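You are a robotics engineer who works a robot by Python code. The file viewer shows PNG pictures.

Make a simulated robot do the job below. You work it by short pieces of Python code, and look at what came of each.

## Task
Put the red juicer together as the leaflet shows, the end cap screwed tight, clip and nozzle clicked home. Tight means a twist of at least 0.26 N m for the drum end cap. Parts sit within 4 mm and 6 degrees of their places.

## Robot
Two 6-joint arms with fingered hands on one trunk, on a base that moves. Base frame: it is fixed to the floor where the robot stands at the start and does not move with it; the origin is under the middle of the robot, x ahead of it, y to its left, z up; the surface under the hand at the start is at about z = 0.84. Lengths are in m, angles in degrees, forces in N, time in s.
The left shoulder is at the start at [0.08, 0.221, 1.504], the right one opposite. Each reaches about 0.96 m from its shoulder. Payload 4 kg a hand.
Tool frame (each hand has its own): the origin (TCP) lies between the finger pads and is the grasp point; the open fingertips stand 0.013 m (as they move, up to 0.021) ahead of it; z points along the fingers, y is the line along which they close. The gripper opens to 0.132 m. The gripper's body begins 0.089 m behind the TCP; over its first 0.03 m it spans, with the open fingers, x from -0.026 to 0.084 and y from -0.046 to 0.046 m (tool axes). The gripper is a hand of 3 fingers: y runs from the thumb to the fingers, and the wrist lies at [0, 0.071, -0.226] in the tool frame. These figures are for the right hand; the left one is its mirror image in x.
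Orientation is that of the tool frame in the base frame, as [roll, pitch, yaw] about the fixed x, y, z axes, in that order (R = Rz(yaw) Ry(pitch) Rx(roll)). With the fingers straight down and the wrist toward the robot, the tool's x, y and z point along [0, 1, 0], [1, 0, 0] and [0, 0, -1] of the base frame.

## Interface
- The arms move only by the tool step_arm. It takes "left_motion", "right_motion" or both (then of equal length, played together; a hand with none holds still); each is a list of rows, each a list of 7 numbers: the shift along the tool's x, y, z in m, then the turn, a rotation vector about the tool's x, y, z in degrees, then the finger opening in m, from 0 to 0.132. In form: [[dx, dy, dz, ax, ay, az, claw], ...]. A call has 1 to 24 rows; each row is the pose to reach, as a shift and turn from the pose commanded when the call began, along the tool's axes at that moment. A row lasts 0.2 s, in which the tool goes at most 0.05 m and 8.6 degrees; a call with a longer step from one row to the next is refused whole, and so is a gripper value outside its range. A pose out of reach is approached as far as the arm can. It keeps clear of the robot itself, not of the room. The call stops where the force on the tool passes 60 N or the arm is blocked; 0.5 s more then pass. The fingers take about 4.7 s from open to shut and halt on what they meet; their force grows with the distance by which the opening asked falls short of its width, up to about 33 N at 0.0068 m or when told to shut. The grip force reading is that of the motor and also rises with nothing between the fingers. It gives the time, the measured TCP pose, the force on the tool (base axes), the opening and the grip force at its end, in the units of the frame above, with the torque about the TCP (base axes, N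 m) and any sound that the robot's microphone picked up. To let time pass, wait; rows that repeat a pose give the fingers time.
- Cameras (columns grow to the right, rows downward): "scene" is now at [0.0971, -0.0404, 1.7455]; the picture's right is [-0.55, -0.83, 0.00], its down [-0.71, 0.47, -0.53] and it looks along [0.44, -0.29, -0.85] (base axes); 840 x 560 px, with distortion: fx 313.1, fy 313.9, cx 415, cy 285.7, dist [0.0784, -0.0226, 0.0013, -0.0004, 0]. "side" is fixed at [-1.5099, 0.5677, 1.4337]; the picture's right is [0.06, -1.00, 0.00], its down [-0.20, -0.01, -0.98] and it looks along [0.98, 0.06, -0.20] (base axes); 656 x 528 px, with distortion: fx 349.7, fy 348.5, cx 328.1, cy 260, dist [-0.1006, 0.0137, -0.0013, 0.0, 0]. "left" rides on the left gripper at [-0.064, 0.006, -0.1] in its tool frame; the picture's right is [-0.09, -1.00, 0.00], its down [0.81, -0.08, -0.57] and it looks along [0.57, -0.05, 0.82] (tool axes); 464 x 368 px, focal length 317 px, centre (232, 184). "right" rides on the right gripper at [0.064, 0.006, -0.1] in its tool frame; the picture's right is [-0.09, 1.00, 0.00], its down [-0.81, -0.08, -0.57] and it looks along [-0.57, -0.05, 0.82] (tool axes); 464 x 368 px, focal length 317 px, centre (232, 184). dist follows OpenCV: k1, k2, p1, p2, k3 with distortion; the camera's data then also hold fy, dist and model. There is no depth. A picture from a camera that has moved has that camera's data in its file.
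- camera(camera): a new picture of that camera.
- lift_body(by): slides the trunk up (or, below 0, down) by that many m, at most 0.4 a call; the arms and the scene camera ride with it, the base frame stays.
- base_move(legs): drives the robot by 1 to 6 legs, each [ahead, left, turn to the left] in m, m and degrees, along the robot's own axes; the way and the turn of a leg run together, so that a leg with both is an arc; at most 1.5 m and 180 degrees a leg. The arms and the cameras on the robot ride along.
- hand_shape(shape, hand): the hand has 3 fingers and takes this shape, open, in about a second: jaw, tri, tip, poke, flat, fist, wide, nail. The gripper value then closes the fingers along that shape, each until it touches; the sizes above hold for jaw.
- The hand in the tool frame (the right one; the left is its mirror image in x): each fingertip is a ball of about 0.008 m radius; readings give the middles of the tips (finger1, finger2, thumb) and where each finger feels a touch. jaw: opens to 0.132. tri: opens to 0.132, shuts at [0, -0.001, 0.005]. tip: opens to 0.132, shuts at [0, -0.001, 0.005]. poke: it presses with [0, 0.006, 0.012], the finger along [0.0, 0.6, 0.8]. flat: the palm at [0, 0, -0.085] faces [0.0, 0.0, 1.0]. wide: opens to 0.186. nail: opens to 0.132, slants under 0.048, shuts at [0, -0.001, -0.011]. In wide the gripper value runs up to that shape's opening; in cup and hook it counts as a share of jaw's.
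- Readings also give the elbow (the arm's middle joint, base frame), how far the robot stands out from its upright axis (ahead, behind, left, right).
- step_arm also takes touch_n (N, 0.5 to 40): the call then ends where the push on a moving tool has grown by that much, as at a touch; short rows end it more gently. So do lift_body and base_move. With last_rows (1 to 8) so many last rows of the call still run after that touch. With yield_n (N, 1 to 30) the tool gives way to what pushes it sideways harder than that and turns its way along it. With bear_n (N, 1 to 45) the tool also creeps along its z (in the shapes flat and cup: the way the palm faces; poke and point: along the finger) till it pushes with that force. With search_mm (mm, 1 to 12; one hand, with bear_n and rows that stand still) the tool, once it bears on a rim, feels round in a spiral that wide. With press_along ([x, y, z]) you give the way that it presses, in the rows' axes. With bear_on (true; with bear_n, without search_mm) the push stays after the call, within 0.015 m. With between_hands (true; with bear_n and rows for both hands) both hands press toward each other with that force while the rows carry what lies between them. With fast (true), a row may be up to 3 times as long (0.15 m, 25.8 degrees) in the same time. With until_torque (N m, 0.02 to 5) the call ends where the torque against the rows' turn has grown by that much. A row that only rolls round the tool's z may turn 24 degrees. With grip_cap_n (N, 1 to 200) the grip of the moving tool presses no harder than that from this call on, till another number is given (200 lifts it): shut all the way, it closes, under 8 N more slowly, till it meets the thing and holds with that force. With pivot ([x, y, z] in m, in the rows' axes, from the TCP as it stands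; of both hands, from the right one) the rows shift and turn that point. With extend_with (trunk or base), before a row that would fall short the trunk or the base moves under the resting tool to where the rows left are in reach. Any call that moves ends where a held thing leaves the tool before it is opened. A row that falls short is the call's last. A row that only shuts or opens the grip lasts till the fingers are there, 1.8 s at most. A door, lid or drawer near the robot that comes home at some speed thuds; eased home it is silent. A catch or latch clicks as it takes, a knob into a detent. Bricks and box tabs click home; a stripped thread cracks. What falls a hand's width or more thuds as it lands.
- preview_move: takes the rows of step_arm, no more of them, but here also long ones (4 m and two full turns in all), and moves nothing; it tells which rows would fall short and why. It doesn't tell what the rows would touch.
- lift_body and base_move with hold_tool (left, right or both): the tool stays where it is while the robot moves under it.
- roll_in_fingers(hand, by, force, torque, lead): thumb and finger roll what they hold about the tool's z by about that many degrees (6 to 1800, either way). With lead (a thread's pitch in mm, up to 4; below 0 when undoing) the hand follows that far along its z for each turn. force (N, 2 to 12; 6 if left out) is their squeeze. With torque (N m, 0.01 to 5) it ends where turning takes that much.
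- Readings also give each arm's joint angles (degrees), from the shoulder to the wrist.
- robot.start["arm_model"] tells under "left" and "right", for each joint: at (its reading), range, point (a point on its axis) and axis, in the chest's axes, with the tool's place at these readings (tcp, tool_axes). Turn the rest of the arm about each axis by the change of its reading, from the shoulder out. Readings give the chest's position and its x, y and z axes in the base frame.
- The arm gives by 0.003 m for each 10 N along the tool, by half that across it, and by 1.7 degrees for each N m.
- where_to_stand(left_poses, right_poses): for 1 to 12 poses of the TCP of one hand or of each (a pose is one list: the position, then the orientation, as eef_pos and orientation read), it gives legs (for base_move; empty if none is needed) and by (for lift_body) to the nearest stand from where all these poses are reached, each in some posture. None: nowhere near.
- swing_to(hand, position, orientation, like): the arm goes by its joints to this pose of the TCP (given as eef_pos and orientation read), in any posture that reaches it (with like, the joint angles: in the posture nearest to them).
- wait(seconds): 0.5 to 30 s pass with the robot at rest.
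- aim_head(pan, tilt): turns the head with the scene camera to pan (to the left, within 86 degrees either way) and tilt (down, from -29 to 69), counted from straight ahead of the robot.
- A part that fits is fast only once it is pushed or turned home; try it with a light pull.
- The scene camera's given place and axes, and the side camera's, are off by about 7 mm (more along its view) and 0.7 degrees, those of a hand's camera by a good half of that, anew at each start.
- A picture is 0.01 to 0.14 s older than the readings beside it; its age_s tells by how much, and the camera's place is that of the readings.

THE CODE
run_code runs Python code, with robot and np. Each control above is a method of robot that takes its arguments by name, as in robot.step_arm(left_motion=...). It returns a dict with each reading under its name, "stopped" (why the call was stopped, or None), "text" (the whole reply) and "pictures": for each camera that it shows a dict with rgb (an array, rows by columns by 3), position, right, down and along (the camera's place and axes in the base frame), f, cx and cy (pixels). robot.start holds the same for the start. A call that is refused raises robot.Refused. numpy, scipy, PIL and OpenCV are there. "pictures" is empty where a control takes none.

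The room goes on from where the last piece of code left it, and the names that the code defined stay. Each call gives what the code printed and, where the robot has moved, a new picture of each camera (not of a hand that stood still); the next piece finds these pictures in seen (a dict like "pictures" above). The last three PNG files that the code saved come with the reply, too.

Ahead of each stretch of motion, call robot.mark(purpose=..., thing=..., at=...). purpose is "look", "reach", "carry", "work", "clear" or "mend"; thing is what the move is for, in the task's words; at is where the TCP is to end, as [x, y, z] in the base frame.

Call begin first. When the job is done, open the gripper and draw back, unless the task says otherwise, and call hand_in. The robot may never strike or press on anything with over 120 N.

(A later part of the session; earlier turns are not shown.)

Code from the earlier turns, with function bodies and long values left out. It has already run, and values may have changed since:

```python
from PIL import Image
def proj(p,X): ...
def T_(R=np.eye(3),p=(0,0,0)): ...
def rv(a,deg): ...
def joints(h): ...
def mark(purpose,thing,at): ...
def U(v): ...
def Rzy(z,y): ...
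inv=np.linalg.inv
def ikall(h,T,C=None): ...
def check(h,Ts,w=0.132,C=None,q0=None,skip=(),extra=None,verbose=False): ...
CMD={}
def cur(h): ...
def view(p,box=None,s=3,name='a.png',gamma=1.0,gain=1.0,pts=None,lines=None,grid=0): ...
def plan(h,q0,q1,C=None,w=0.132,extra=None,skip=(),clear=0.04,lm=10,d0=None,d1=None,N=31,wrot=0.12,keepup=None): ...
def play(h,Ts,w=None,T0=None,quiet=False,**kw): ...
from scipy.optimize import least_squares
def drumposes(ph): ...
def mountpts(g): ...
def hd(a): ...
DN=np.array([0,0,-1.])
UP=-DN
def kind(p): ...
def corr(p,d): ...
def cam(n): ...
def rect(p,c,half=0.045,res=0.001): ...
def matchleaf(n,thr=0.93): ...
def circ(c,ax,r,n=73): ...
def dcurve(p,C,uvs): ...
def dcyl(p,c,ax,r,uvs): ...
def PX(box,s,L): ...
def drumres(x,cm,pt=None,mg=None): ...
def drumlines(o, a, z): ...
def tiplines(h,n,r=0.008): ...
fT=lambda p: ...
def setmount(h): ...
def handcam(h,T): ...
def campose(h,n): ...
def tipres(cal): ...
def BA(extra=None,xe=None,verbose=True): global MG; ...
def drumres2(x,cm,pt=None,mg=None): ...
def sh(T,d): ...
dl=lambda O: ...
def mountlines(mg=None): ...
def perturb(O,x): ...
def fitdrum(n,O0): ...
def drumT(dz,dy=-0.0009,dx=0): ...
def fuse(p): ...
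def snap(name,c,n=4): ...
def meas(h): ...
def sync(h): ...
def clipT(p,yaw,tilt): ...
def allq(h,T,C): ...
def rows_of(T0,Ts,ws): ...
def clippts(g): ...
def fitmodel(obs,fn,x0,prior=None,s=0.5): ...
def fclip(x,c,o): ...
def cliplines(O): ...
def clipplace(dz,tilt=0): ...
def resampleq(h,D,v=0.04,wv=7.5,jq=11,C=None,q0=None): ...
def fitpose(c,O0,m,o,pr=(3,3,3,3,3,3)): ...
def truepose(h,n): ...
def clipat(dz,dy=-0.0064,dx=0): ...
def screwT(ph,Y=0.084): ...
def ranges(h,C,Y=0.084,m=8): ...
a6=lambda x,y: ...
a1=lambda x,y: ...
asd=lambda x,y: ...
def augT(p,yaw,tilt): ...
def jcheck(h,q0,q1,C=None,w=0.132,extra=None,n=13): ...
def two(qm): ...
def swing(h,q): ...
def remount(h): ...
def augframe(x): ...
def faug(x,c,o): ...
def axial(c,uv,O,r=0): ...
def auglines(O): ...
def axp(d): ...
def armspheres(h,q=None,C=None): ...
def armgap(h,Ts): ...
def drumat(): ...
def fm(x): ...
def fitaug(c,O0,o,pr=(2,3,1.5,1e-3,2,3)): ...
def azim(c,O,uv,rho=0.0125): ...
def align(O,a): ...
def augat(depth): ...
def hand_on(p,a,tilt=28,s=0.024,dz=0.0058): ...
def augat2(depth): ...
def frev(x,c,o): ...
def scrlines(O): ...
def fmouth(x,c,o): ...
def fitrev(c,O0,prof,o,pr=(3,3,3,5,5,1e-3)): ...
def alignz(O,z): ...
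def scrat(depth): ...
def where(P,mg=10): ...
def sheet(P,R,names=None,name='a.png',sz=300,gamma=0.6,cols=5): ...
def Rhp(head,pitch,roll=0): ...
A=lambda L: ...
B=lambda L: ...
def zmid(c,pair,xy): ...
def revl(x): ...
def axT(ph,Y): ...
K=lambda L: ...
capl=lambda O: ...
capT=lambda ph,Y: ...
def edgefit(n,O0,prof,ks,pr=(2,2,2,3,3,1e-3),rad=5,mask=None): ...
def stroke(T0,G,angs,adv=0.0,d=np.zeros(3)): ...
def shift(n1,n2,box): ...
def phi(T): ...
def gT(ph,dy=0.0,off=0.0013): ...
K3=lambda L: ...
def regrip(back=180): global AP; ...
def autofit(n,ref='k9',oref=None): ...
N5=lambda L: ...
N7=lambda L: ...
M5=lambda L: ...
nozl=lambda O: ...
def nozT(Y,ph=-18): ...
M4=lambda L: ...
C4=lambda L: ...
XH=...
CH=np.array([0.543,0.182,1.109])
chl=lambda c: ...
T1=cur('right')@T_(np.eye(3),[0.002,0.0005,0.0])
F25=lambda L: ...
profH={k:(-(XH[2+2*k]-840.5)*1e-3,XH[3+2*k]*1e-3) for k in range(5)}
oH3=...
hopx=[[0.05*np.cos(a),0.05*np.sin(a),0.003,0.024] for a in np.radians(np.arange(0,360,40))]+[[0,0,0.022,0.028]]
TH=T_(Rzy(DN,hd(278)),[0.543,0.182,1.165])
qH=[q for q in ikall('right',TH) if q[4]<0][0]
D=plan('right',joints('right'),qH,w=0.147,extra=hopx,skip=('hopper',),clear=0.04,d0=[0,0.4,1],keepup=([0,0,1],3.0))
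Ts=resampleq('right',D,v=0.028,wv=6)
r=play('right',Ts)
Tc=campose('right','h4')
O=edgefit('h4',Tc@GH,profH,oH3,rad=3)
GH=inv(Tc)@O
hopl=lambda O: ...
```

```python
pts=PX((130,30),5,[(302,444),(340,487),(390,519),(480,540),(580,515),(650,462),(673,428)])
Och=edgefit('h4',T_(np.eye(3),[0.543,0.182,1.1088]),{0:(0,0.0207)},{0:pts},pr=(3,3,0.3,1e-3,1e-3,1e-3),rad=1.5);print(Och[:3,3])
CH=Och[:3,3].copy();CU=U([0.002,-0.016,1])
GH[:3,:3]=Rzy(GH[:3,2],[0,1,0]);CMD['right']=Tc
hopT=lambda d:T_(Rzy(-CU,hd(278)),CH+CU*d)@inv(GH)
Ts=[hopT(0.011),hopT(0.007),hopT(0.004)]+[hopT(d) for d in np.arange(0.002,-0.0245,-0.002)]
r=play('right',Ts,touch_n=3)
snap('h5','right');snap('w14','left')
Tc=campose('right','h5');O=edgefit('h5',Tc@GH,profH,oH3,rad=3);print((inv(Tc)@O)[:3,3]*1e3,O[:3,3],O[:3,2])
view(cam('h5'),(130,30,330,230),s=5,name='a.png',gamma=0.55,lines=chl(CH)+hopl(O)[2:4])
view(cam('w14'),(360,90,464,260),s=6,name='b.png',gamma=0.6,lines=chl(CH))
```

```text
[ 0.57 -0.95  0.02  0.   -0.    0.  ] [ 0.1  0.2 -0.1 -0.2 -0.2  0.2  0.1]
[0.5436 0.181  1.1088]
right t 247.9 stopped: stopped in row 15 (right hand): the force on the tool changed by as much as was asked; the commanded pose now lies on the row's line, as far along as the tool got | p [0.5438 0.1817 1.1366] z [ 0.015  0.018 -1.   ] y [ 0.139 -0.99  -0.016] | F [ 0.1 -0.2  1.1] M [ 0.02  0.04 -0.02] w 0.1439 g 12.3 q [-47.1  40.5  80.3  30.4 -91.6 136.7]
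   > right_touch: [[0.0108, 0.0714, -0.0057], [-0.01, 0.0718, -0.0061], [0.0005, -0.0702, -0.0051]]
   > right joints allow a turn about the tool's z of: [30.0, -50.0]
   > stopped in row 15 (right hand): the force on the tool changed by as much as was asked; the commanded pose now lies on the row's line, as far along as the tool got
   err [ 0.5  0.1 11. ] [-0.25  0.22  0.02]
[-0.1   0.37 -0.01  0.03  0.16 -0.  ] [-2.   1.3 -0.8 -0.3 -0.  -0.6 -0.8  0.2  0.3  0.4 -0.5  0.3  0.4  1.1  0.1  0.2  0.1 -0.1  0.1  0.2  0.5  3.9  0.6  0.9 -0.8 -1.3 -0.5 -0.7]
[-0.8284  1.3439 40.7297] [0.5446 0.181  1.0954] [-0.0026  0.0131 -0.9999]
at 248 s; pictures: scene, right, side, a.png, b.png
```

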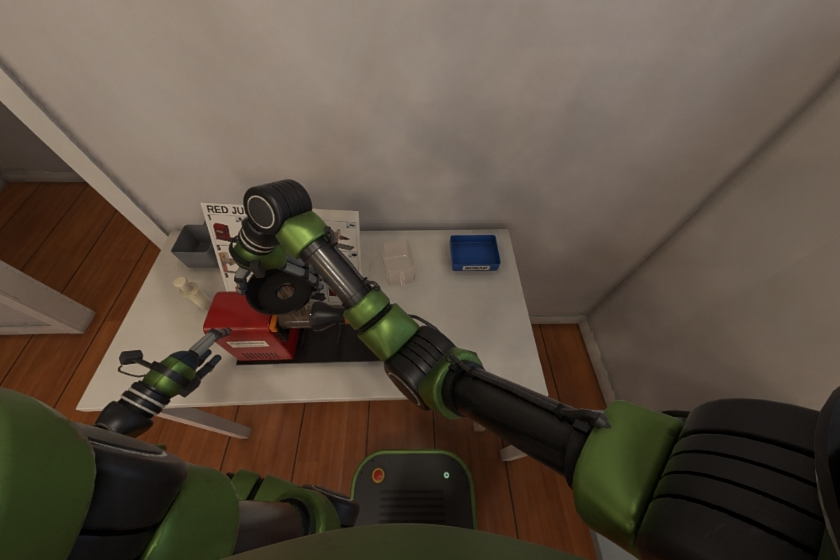

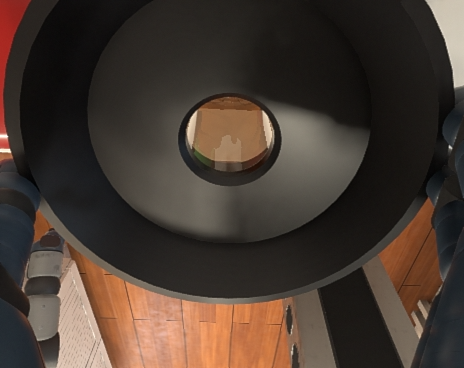

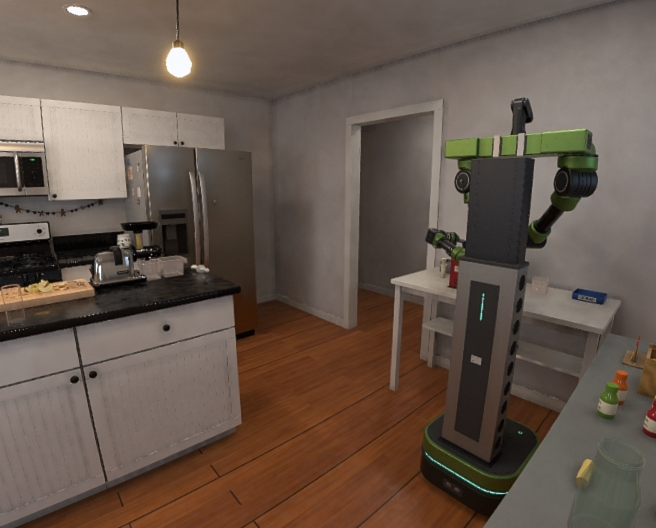

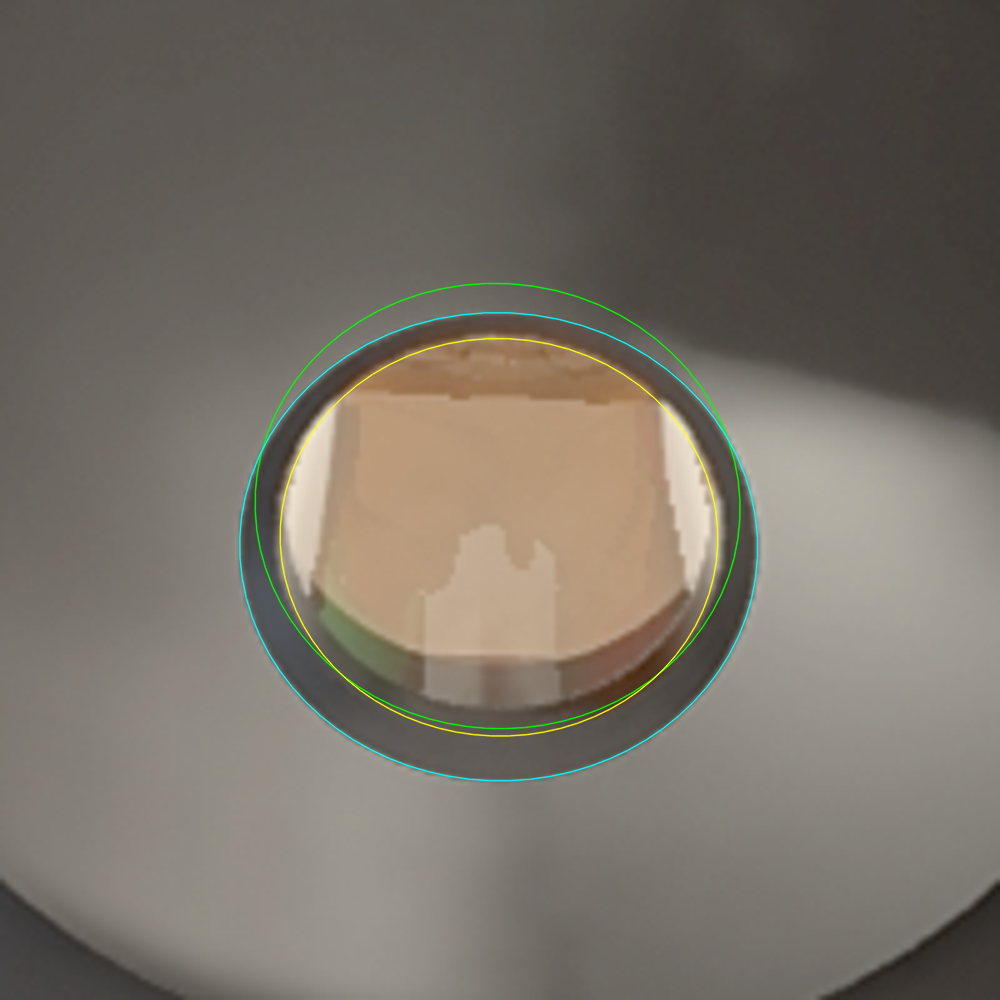

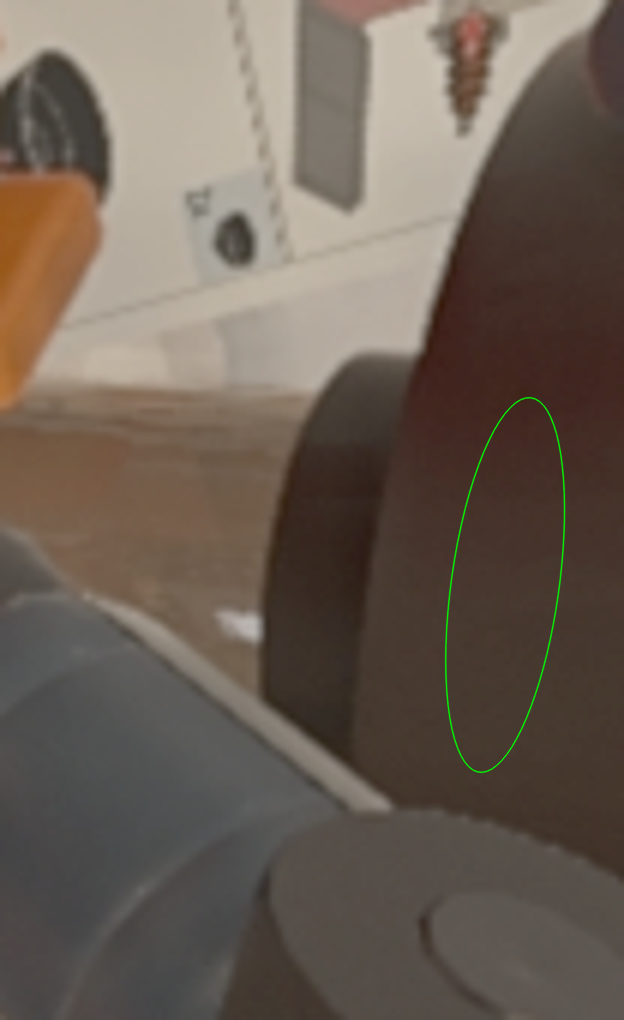

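```python
bH=(180,130,280,195)
ims=[]
for n,OO in (('h4',campose('right','h4')@GH),('h5',O)):
    view(cam(n),bH,s=9,name='t.png',gamma=0.45,gain=1.1);a=np.array(Image.open('t.png'))
    view(cam(n),bH,s=9,name='t.png',gamma=0.45,gain=1.1,lines=[circ(OO[:3,3]-OO[:3,2]*h,OO[:3,2],rr) for h,rr in ((0.014,0.01775),(0.017,0.01775),(0.021,0.01775),(0,0.0215))]);ims.append(np.hstack([a,np.array(Image.open('t.png'))[:,300:600]]))
Image.fromarray(np.vstack(ims)).save('a.png')
import os;os.remove('t.png')
c=cam('w14');pts=PX((360,90),6,[(358,352),(320,385),(290,460),(268,560),(260,660),(262,695)]);pc=PX((360,90),6,[(100,385),(200,388),(300,393)])
c13=cam('w13');pt=PX((380,110),7,[(455,333),(420,380),(395,480),(378,600),(378,720),(395,770)])
c13b=dict(c);f1=least_squares(lambda x:np.r_[dcurve(c,circ([x[0],0.181,x[1]],CU,0.0207),pt)],[0.543,1.109]);print(f1.x,f1.fun)
f2=least_squares(lambda x:dcurve(c,circ([f1.x[0],0.1812,x[0]],CU,x[1]),pts),[1.095,0.025]);print(f2.x,f2.fun)
```

```text
[0.5424 1.1083] [ 0.6435  0.663  -0.4809 -0.7039 -0.1411  0.7589]
[1.093  0.0264] [-0.1872  0.5625  0.0686 -0.1481 -0.1022 -0.2096]
at 248 s; pictures: a.png
```

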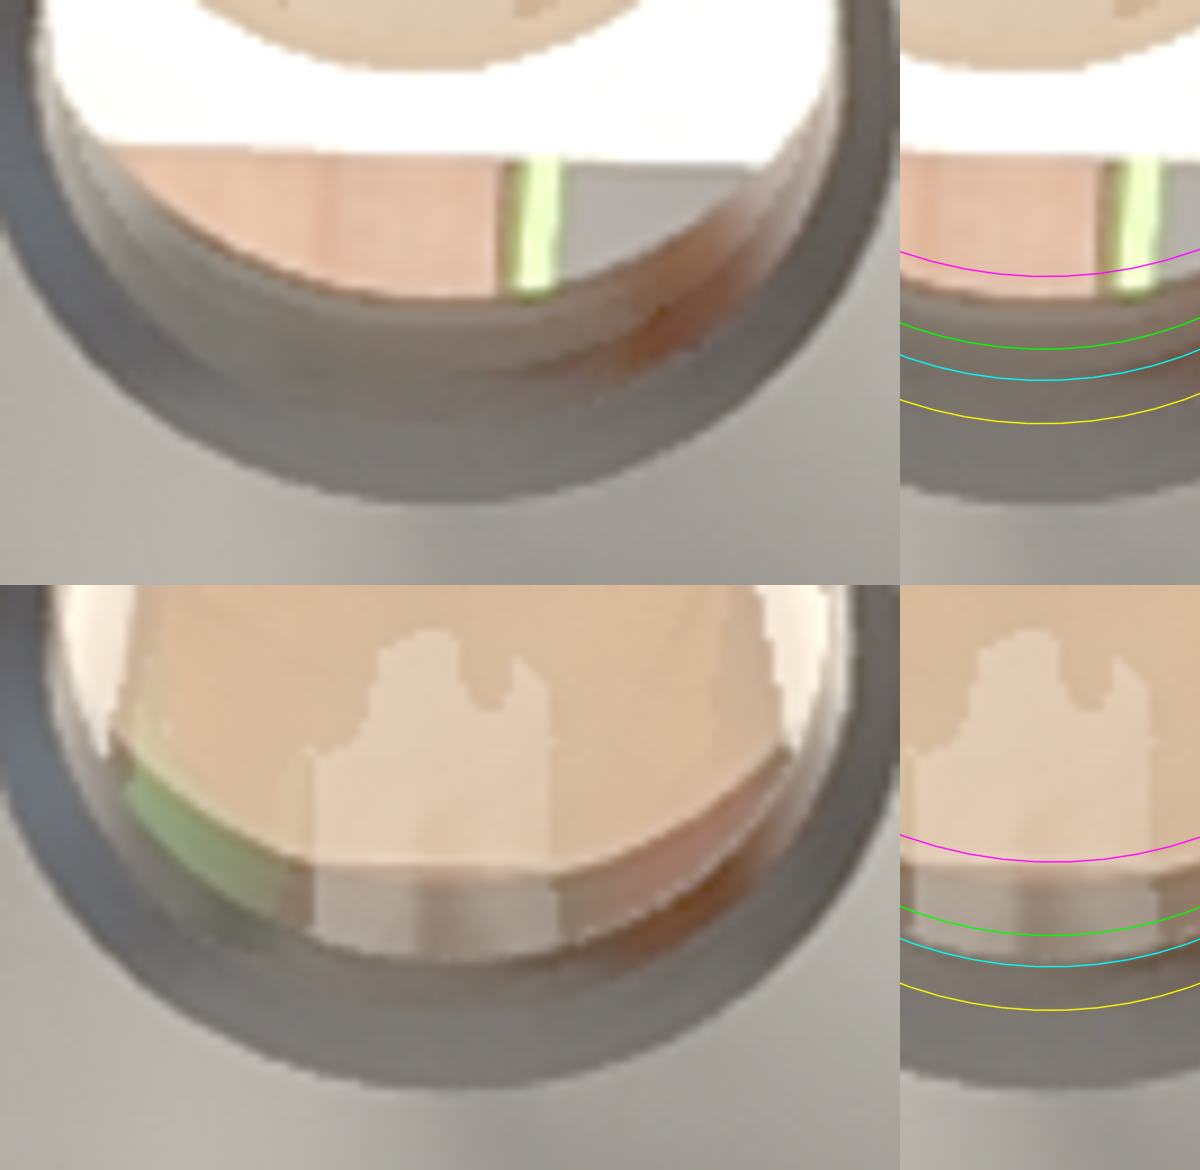

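```python
T0=sync('right');TU=sh(T0,[0,-0.004,0.045])
mark('clear','hopper',TU[:3,3])
r=play('right',[T0,sh(T0,[0,0,0.008]),sh(T0,[0,0,0.028]),TU],w=[0.168,0.17,0.17,0.17],grip_cap_n=200)
snap('h6','right');snap('w15','left');snap('s_s','scene')
sheet([0.79,-0.055,0.89],0.1,names=['m3','d8','c1','c2','s_a','s_c','s_0','s_d','s_f','s_j','s_s','p1','p2','r_0','m2'],name='a.png',sz=380,cols=4,gamma=0.9)
sheet([0.86,0.58,0.89],0.1,names=['leaf','m2','m3','d1','a1','a2','g1','g2','g3','s_a','s_c','s_0','s_d','s_f','s_j','c6'],name='b.png',sz=380,cols=4,gamma=0.8)
```

```text
right t 250.0 stopped: None | p [0.5429 0.1778 1.1804] z [ 0.017  0.02  -1.   ] y [ 0.138 -0.99  -0.017] | F [ 0.4  0.3 -0.2] M [-0.01  0.01  0.02] w 0.1698 g 0.1 q [-47.   43.3  83.3  30.7 -96.7 139.5]
   > right joints allow a turn about the tool's z of: [30.0, -40.0]
   err [-1.8  0.1 -0.7] [ 0.08 -0.06 -0.09]
at 250 s; pictures: scene, right, side, a.png, b.png
```

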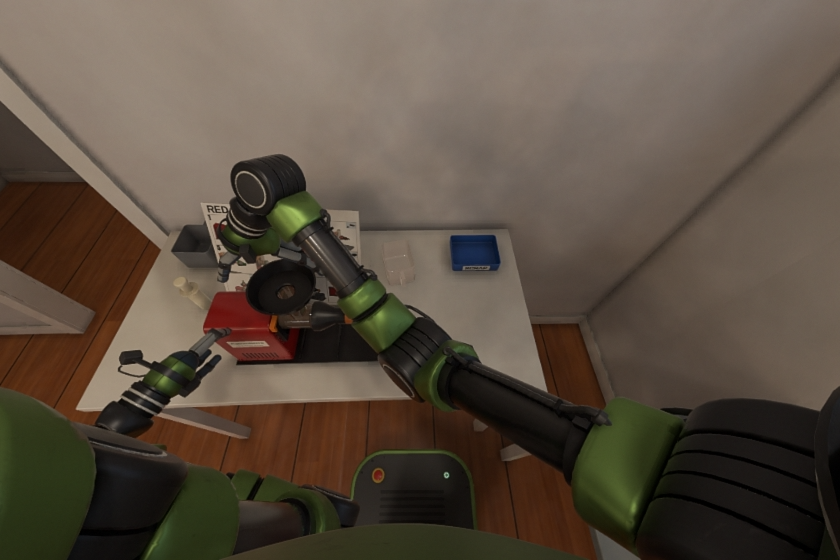

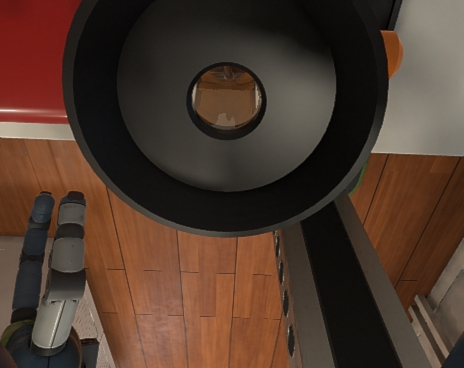

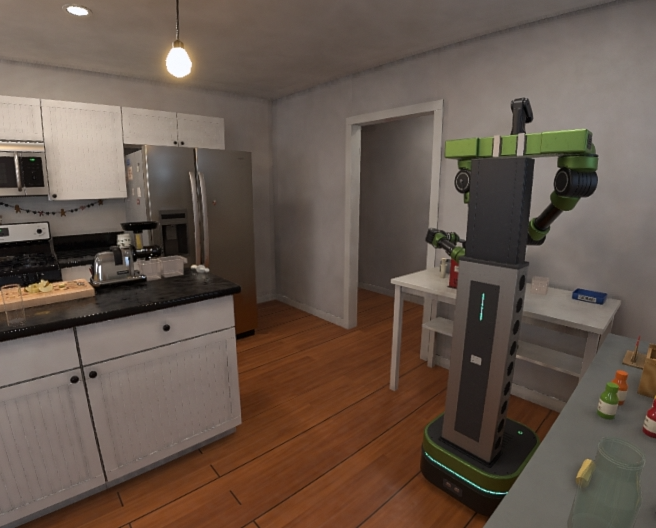

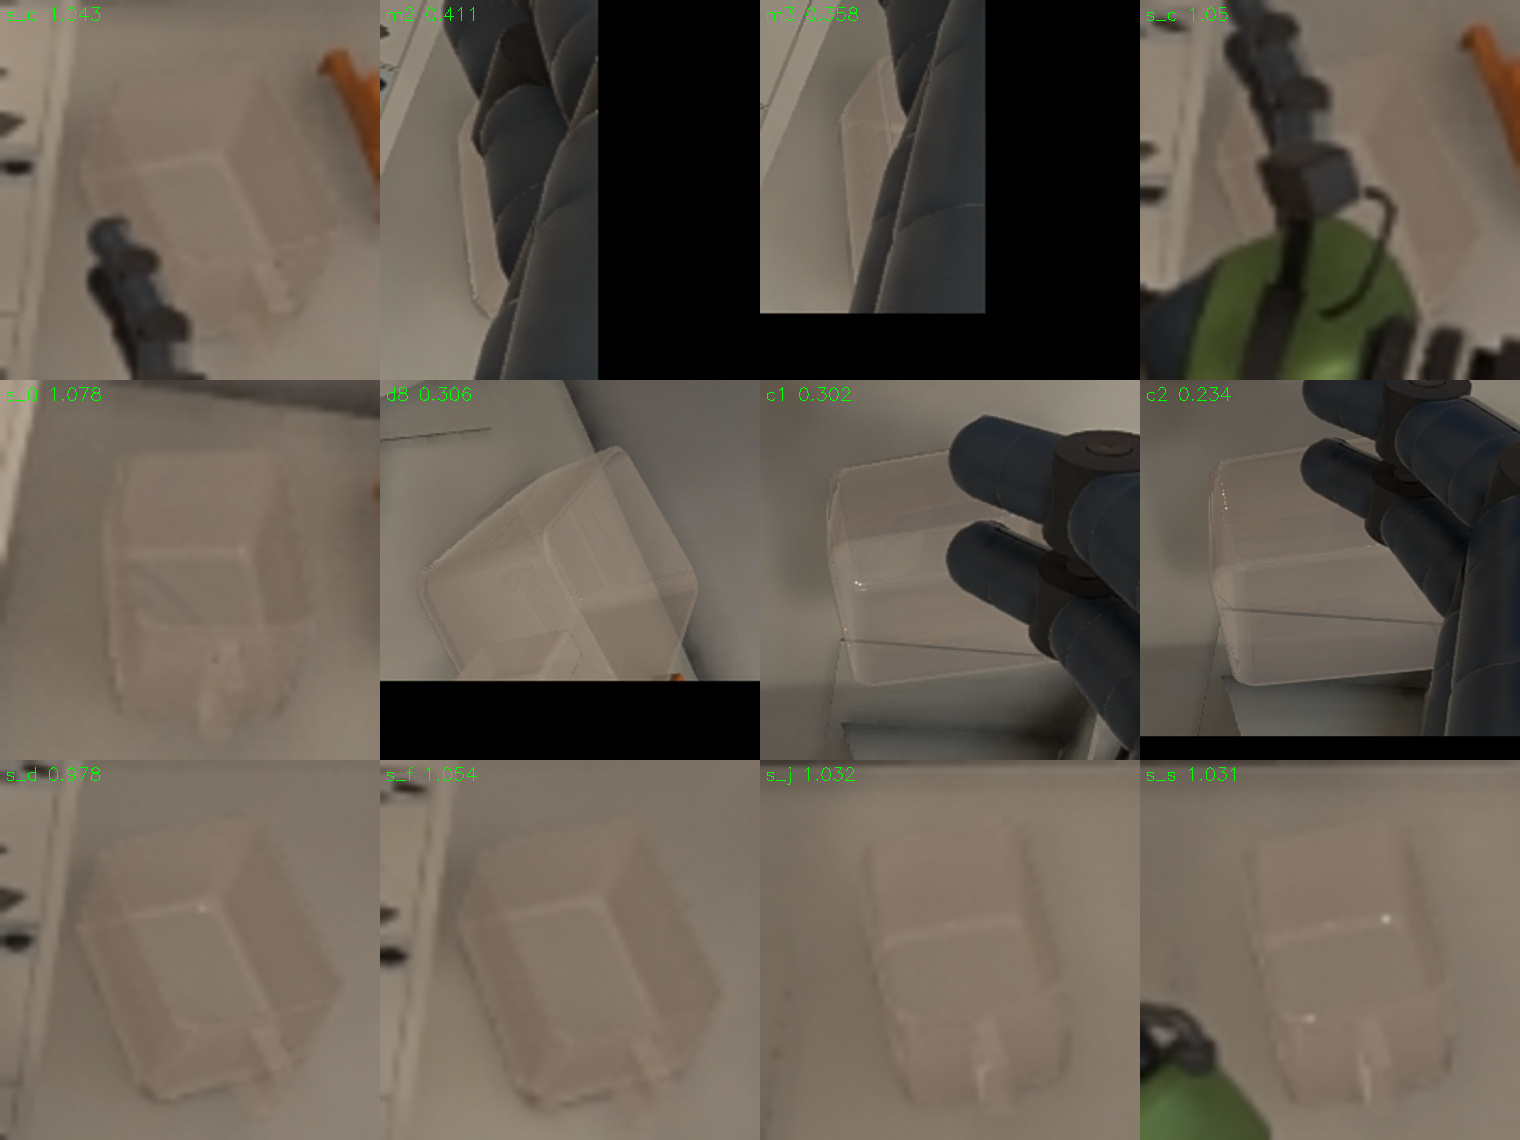

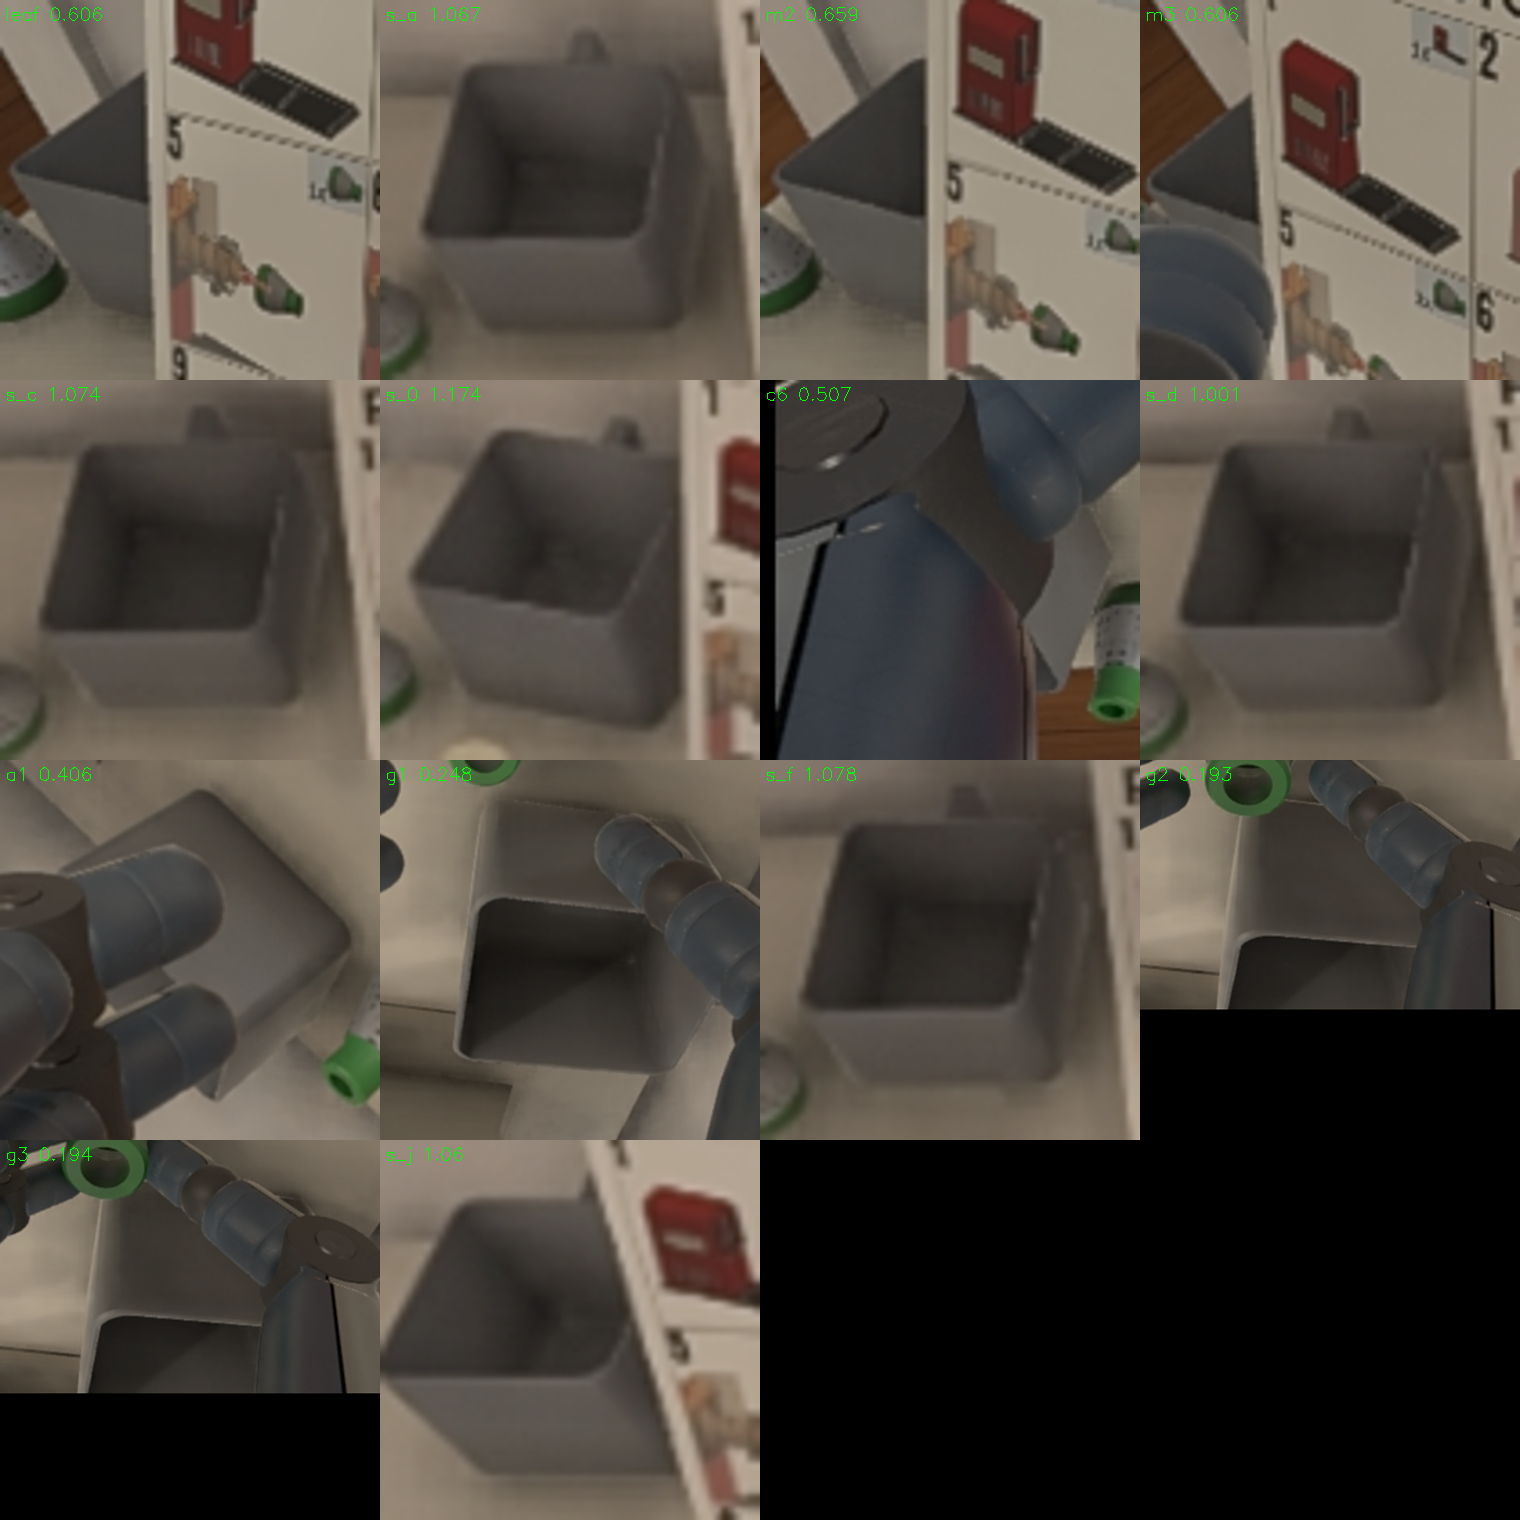

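```python
def rrect(L,W,rc,z,n=7):
    P=[]
    for i,(sx,sy) in enumerate([(1,1),(-1,1),(-1,-1),(1,-1)]):
        for a in np.linspace(i*np.pi/2,(i+1)*np.pi/2,n): P.append([sx*(L/2-rc)+rc*np.cos(a),sy*(W/2-rc)+rc*np.sin(a),z])
    P=np.array(P+P[:1]);out=[]
    for a,b in zip(P[:-1],P[1:]): out+=list(np.linspace(a,b,2 if np.linalg.norm(a-b)<10 else 7)[:-1])
    return np.array(out+out[:1])
def cupl(x,z0=840.5):
    R=rv(UP,x[2]);c=np.r_[x[:2],z0]
    return [(rrect(x[3],x[4],x[8],x[7])@R.T+c)*1e-3,(rrect(x[5],x[6],x[8],0)@R.T+c)*1e-3]
XG=np.array([855,580,0,110,110,104,104,90,8.])
for n in ('g1','a1','s_d'): print(n,proj(cam(n),[0.86,0.58,0.89]))
bG1=(200,130,464,368);view(cam('g1'),bG1,s=4,name='a.png',gamma=0.7,lines=cupl(XG))
bG2=(30,50,220,240);view(cam('a1'),bG2,s=5,name='b.png',gamma=0.8,lines=cupl(XG))
uv=proj(cam('s_d'),[0.86,0.58,0.89])[0].round().astype(int);bG3=(uv[0]-35,uv[1]-35,uv[0]+35,uv[1]+35);view(cam('s_d'),bG3,s=12,name='c.png',gamma=0.8,lines=cupl(XG))
```

```text
g1 [[272.2779 237.3968]]
a1 [[111.7406 143.2213]]
s_d [[300.1938 278.8792]]
at 250 s; pictures: a.png, b.png, c.png
```

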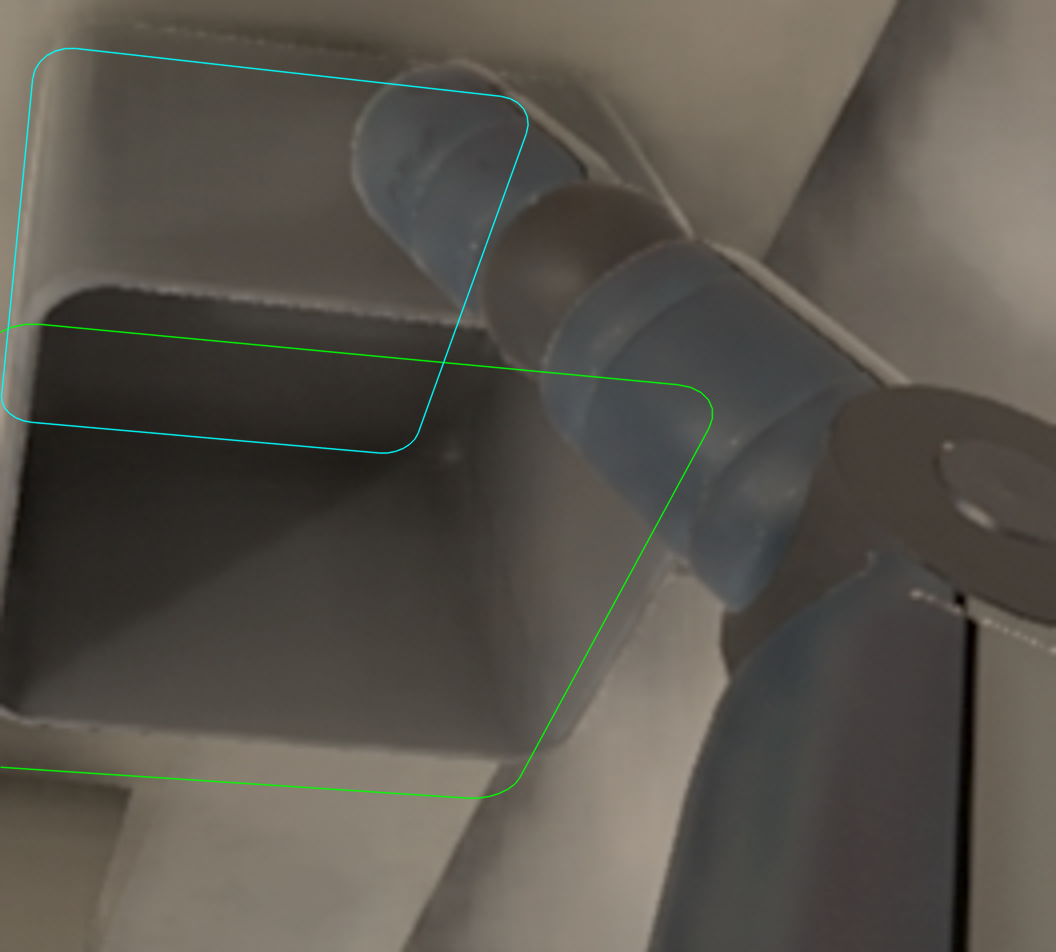

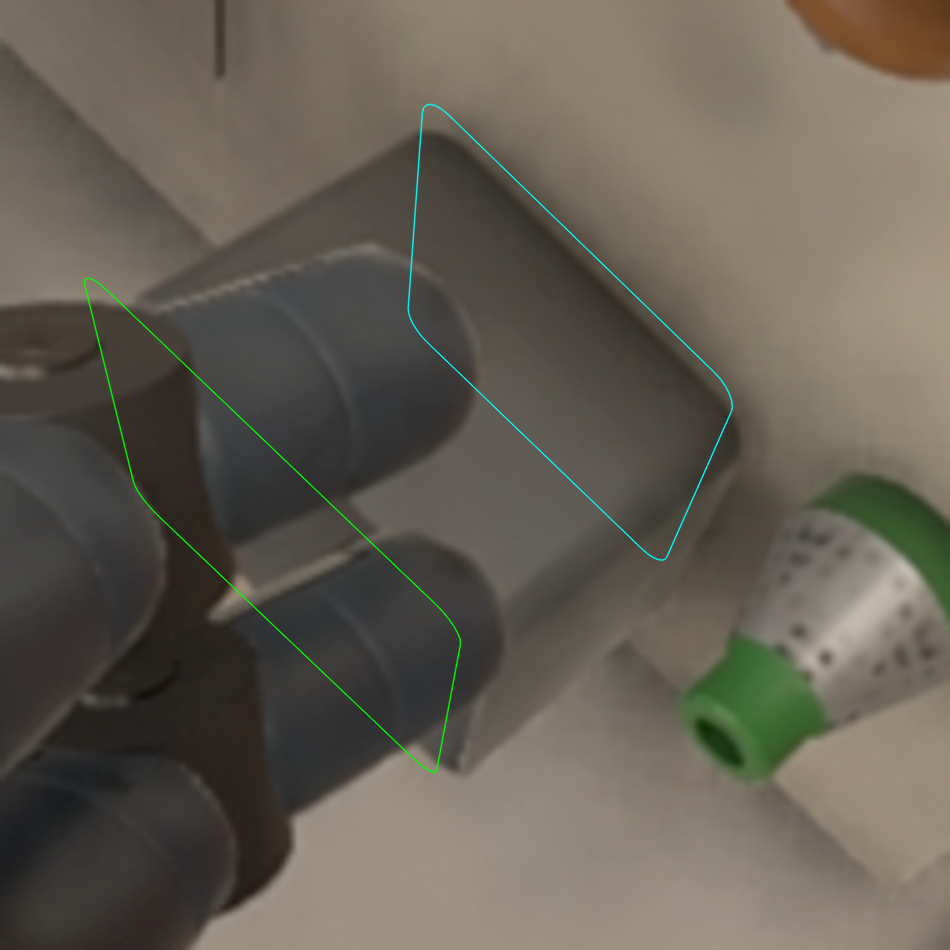

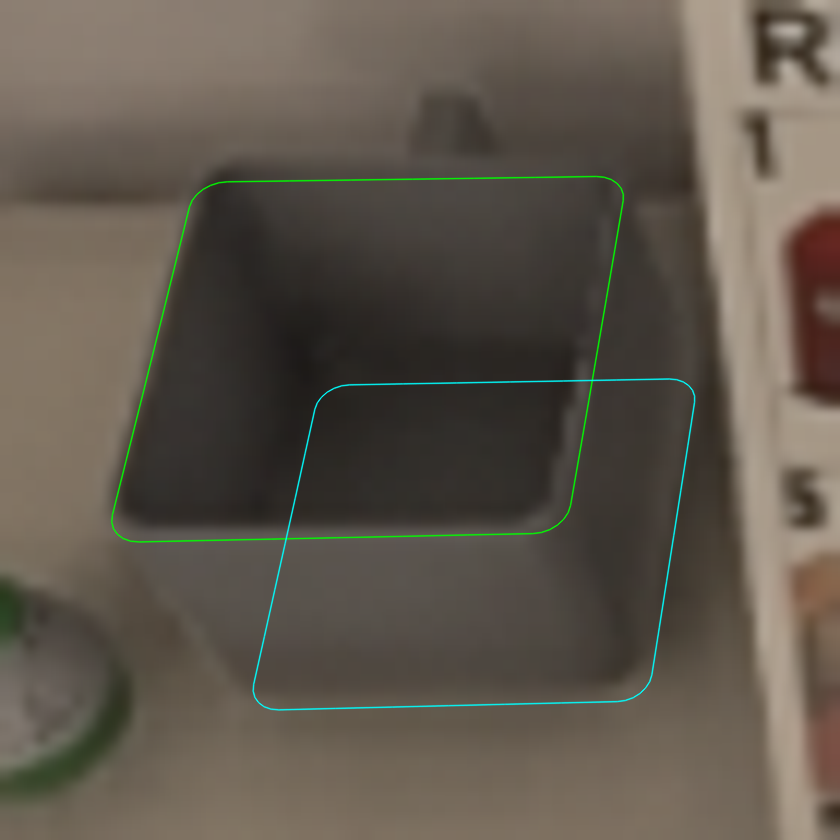

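```python
obsG={'g1':{0:PX(bG1,4,[(100,275),(250,291),(450,313),(25,340),(8,480),(100,729),(300,745),(480,759),(565,742),(640,625),(50,292)]),1:PX(bG1,4,[(140,25),(300,44),(540,73),(597,92)])},
'a1':{1:PX(bG2,5,[(432,130),(520,200),(620,295),(710,382),(742,440)]),0:PX(bG2,5,[(462,775),(430,755),(478,715),(365,510)])},
's_d':{0:PX(bG3,12,[(300,157),(540,155),(190,215),(150,360),(113,500),(200,537),(450,536),(565,490),(590,340),(612,210)]),1:PX(bG3,12,[(320,692),(560,690),(660,600),(690,400)])}}
def fcup(x,c,o):
    Ls=cupl(x);return np.concatenate([dcurve(c,Ls[k],v) for k,v in o.items()])
XG=fitmodel(obsG,fcup,[862,583,0,112,106,112,106,88,8],lambda x:np.array([(x[8]-8)/2]))
view(cam('g1'),(180,120,400,340),s=4,name='a.png',gamma=0.7,lines=cupl(XG))
XK=np.array([790,-55,10,XG[3],90,XG[5],90,XG[7],XG[8]])
def ce(p,box,s,name,lines=None):
    q=dict(p);im=p['rgb'].astype(float);sub=im[max(box[1],0):box[3],max(box[0],0):box[2]];m=np.median(sub,(0,1))
    q['rgb']=np.clip((im-m)*4+140,0,255).astype(np.uint8);view(q,box,s,name,lines=lines)
for n in ('d8','c1','c2'): print(n,proj(cam(n),[0.79,-0.055,0.89]))
bK1=(200,228,380,368);ce(cam('d8'),bK1,6,'b.png',cupl(XK))
uv=proj(cam('s_j'),[0.79,-0.055,0.89])[0].round().astype(int);bK2=(uv[0]-30,uv[1]-32,uv[0]+30,uv[1]+32);ce(cam('s_j'),bK2,14,'c.png',cupl(XK))
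```

```text
[864.18 584.25  -0.49 115.84 109.93 114.26 108.43  83.38  10.64] 
+- [0.62 0.59 0.26 0.61 0.52 1.49 0.8  0.43 0.83] max res px 0.7 nz 0.27
d8 [[295.6133 307.751 ]]
c1 [[302.7755 183.362 ]]
c2 [[322.3648 250.2516]]
at 250 s; pictures: a.png, b.png, c.png
```

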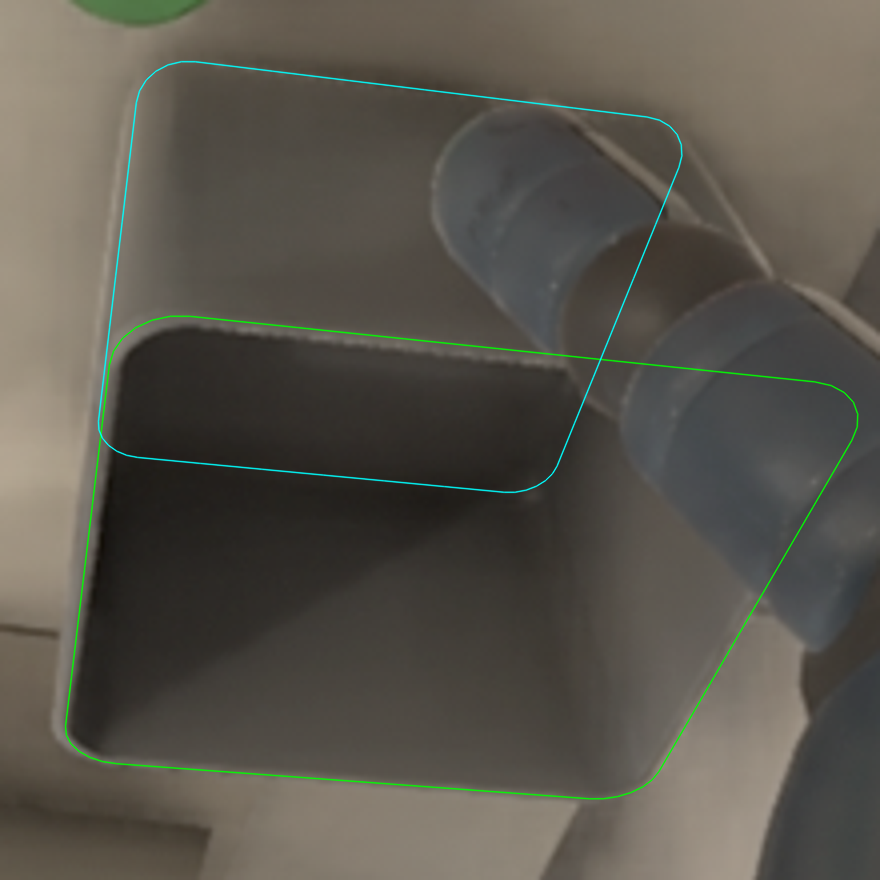

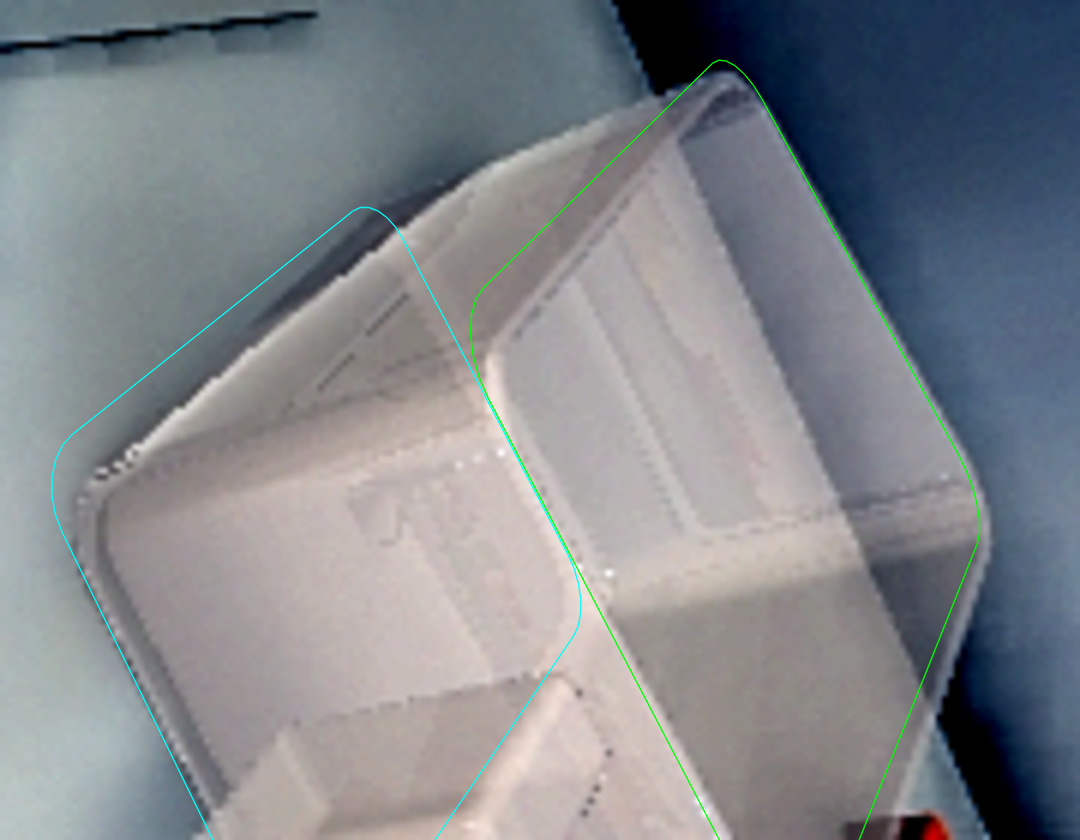

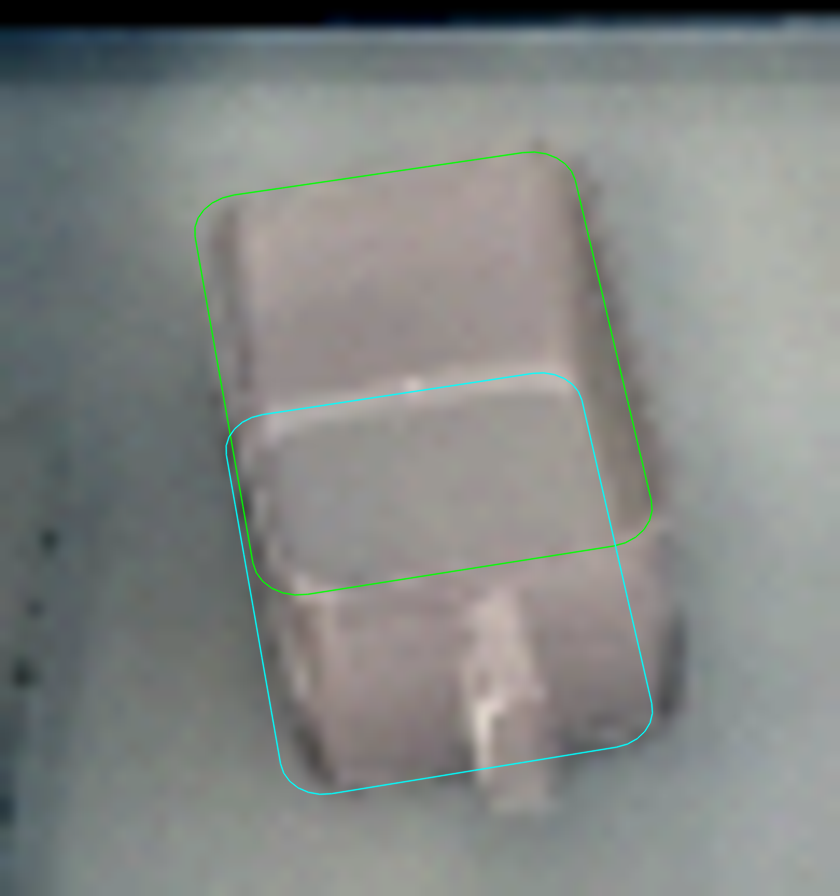

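```python
obsK={'d8':{0:PX(bK1,6,[(722,70),(800,165),(900,340),(990,530),(945,700),(900,820),(485,360),(540,505),(660,730),(600,210)]),1:PX(bK1,6,[(77,520),(120,640),(200,790),(180,408),(300,315),(420,220)])},
's_j':{0:PX(bK2,14,[(350,175),(480,156),(205,250),(232,420),(625,290),(665,480),(420,580),(560,557)]),1:PX(bK2,14,[(400,783),(610,748),(685,680),(275,700)])}}
XK=fitmodel(obsK,fcup,[790,-60,10,116,92,115,91,83.4,10.6],lambda x:np.array([(x[8]-10.6)/1,(x[7]-83.4)/1,(x[3]-115.8)/1,(x[3]-x[5])/0.7,(x[4]-x[6])/0.7]))
view(cam('n0'),(0,100,240,368),s=4,name='a.png',gamma=0.45)
view(cam('g8'),(220,130,400,330),s=5,name='b.png',gamma=0.45)
view(cam('leaf'),(130,250,420,368),s=4,name='c.png',gamma=0.45)
```

```text
[795.08 -59.99  11.87 118.71  92.34 119.74  90.91  80.49  10.  ] 
+- [1.19 0.74 0.48 0.91 0.64 1.21 1.09 0.47 0.86] max res px 3.1 nz 0.31
at 250 s; pictures: a.png, b.png, c.png
```

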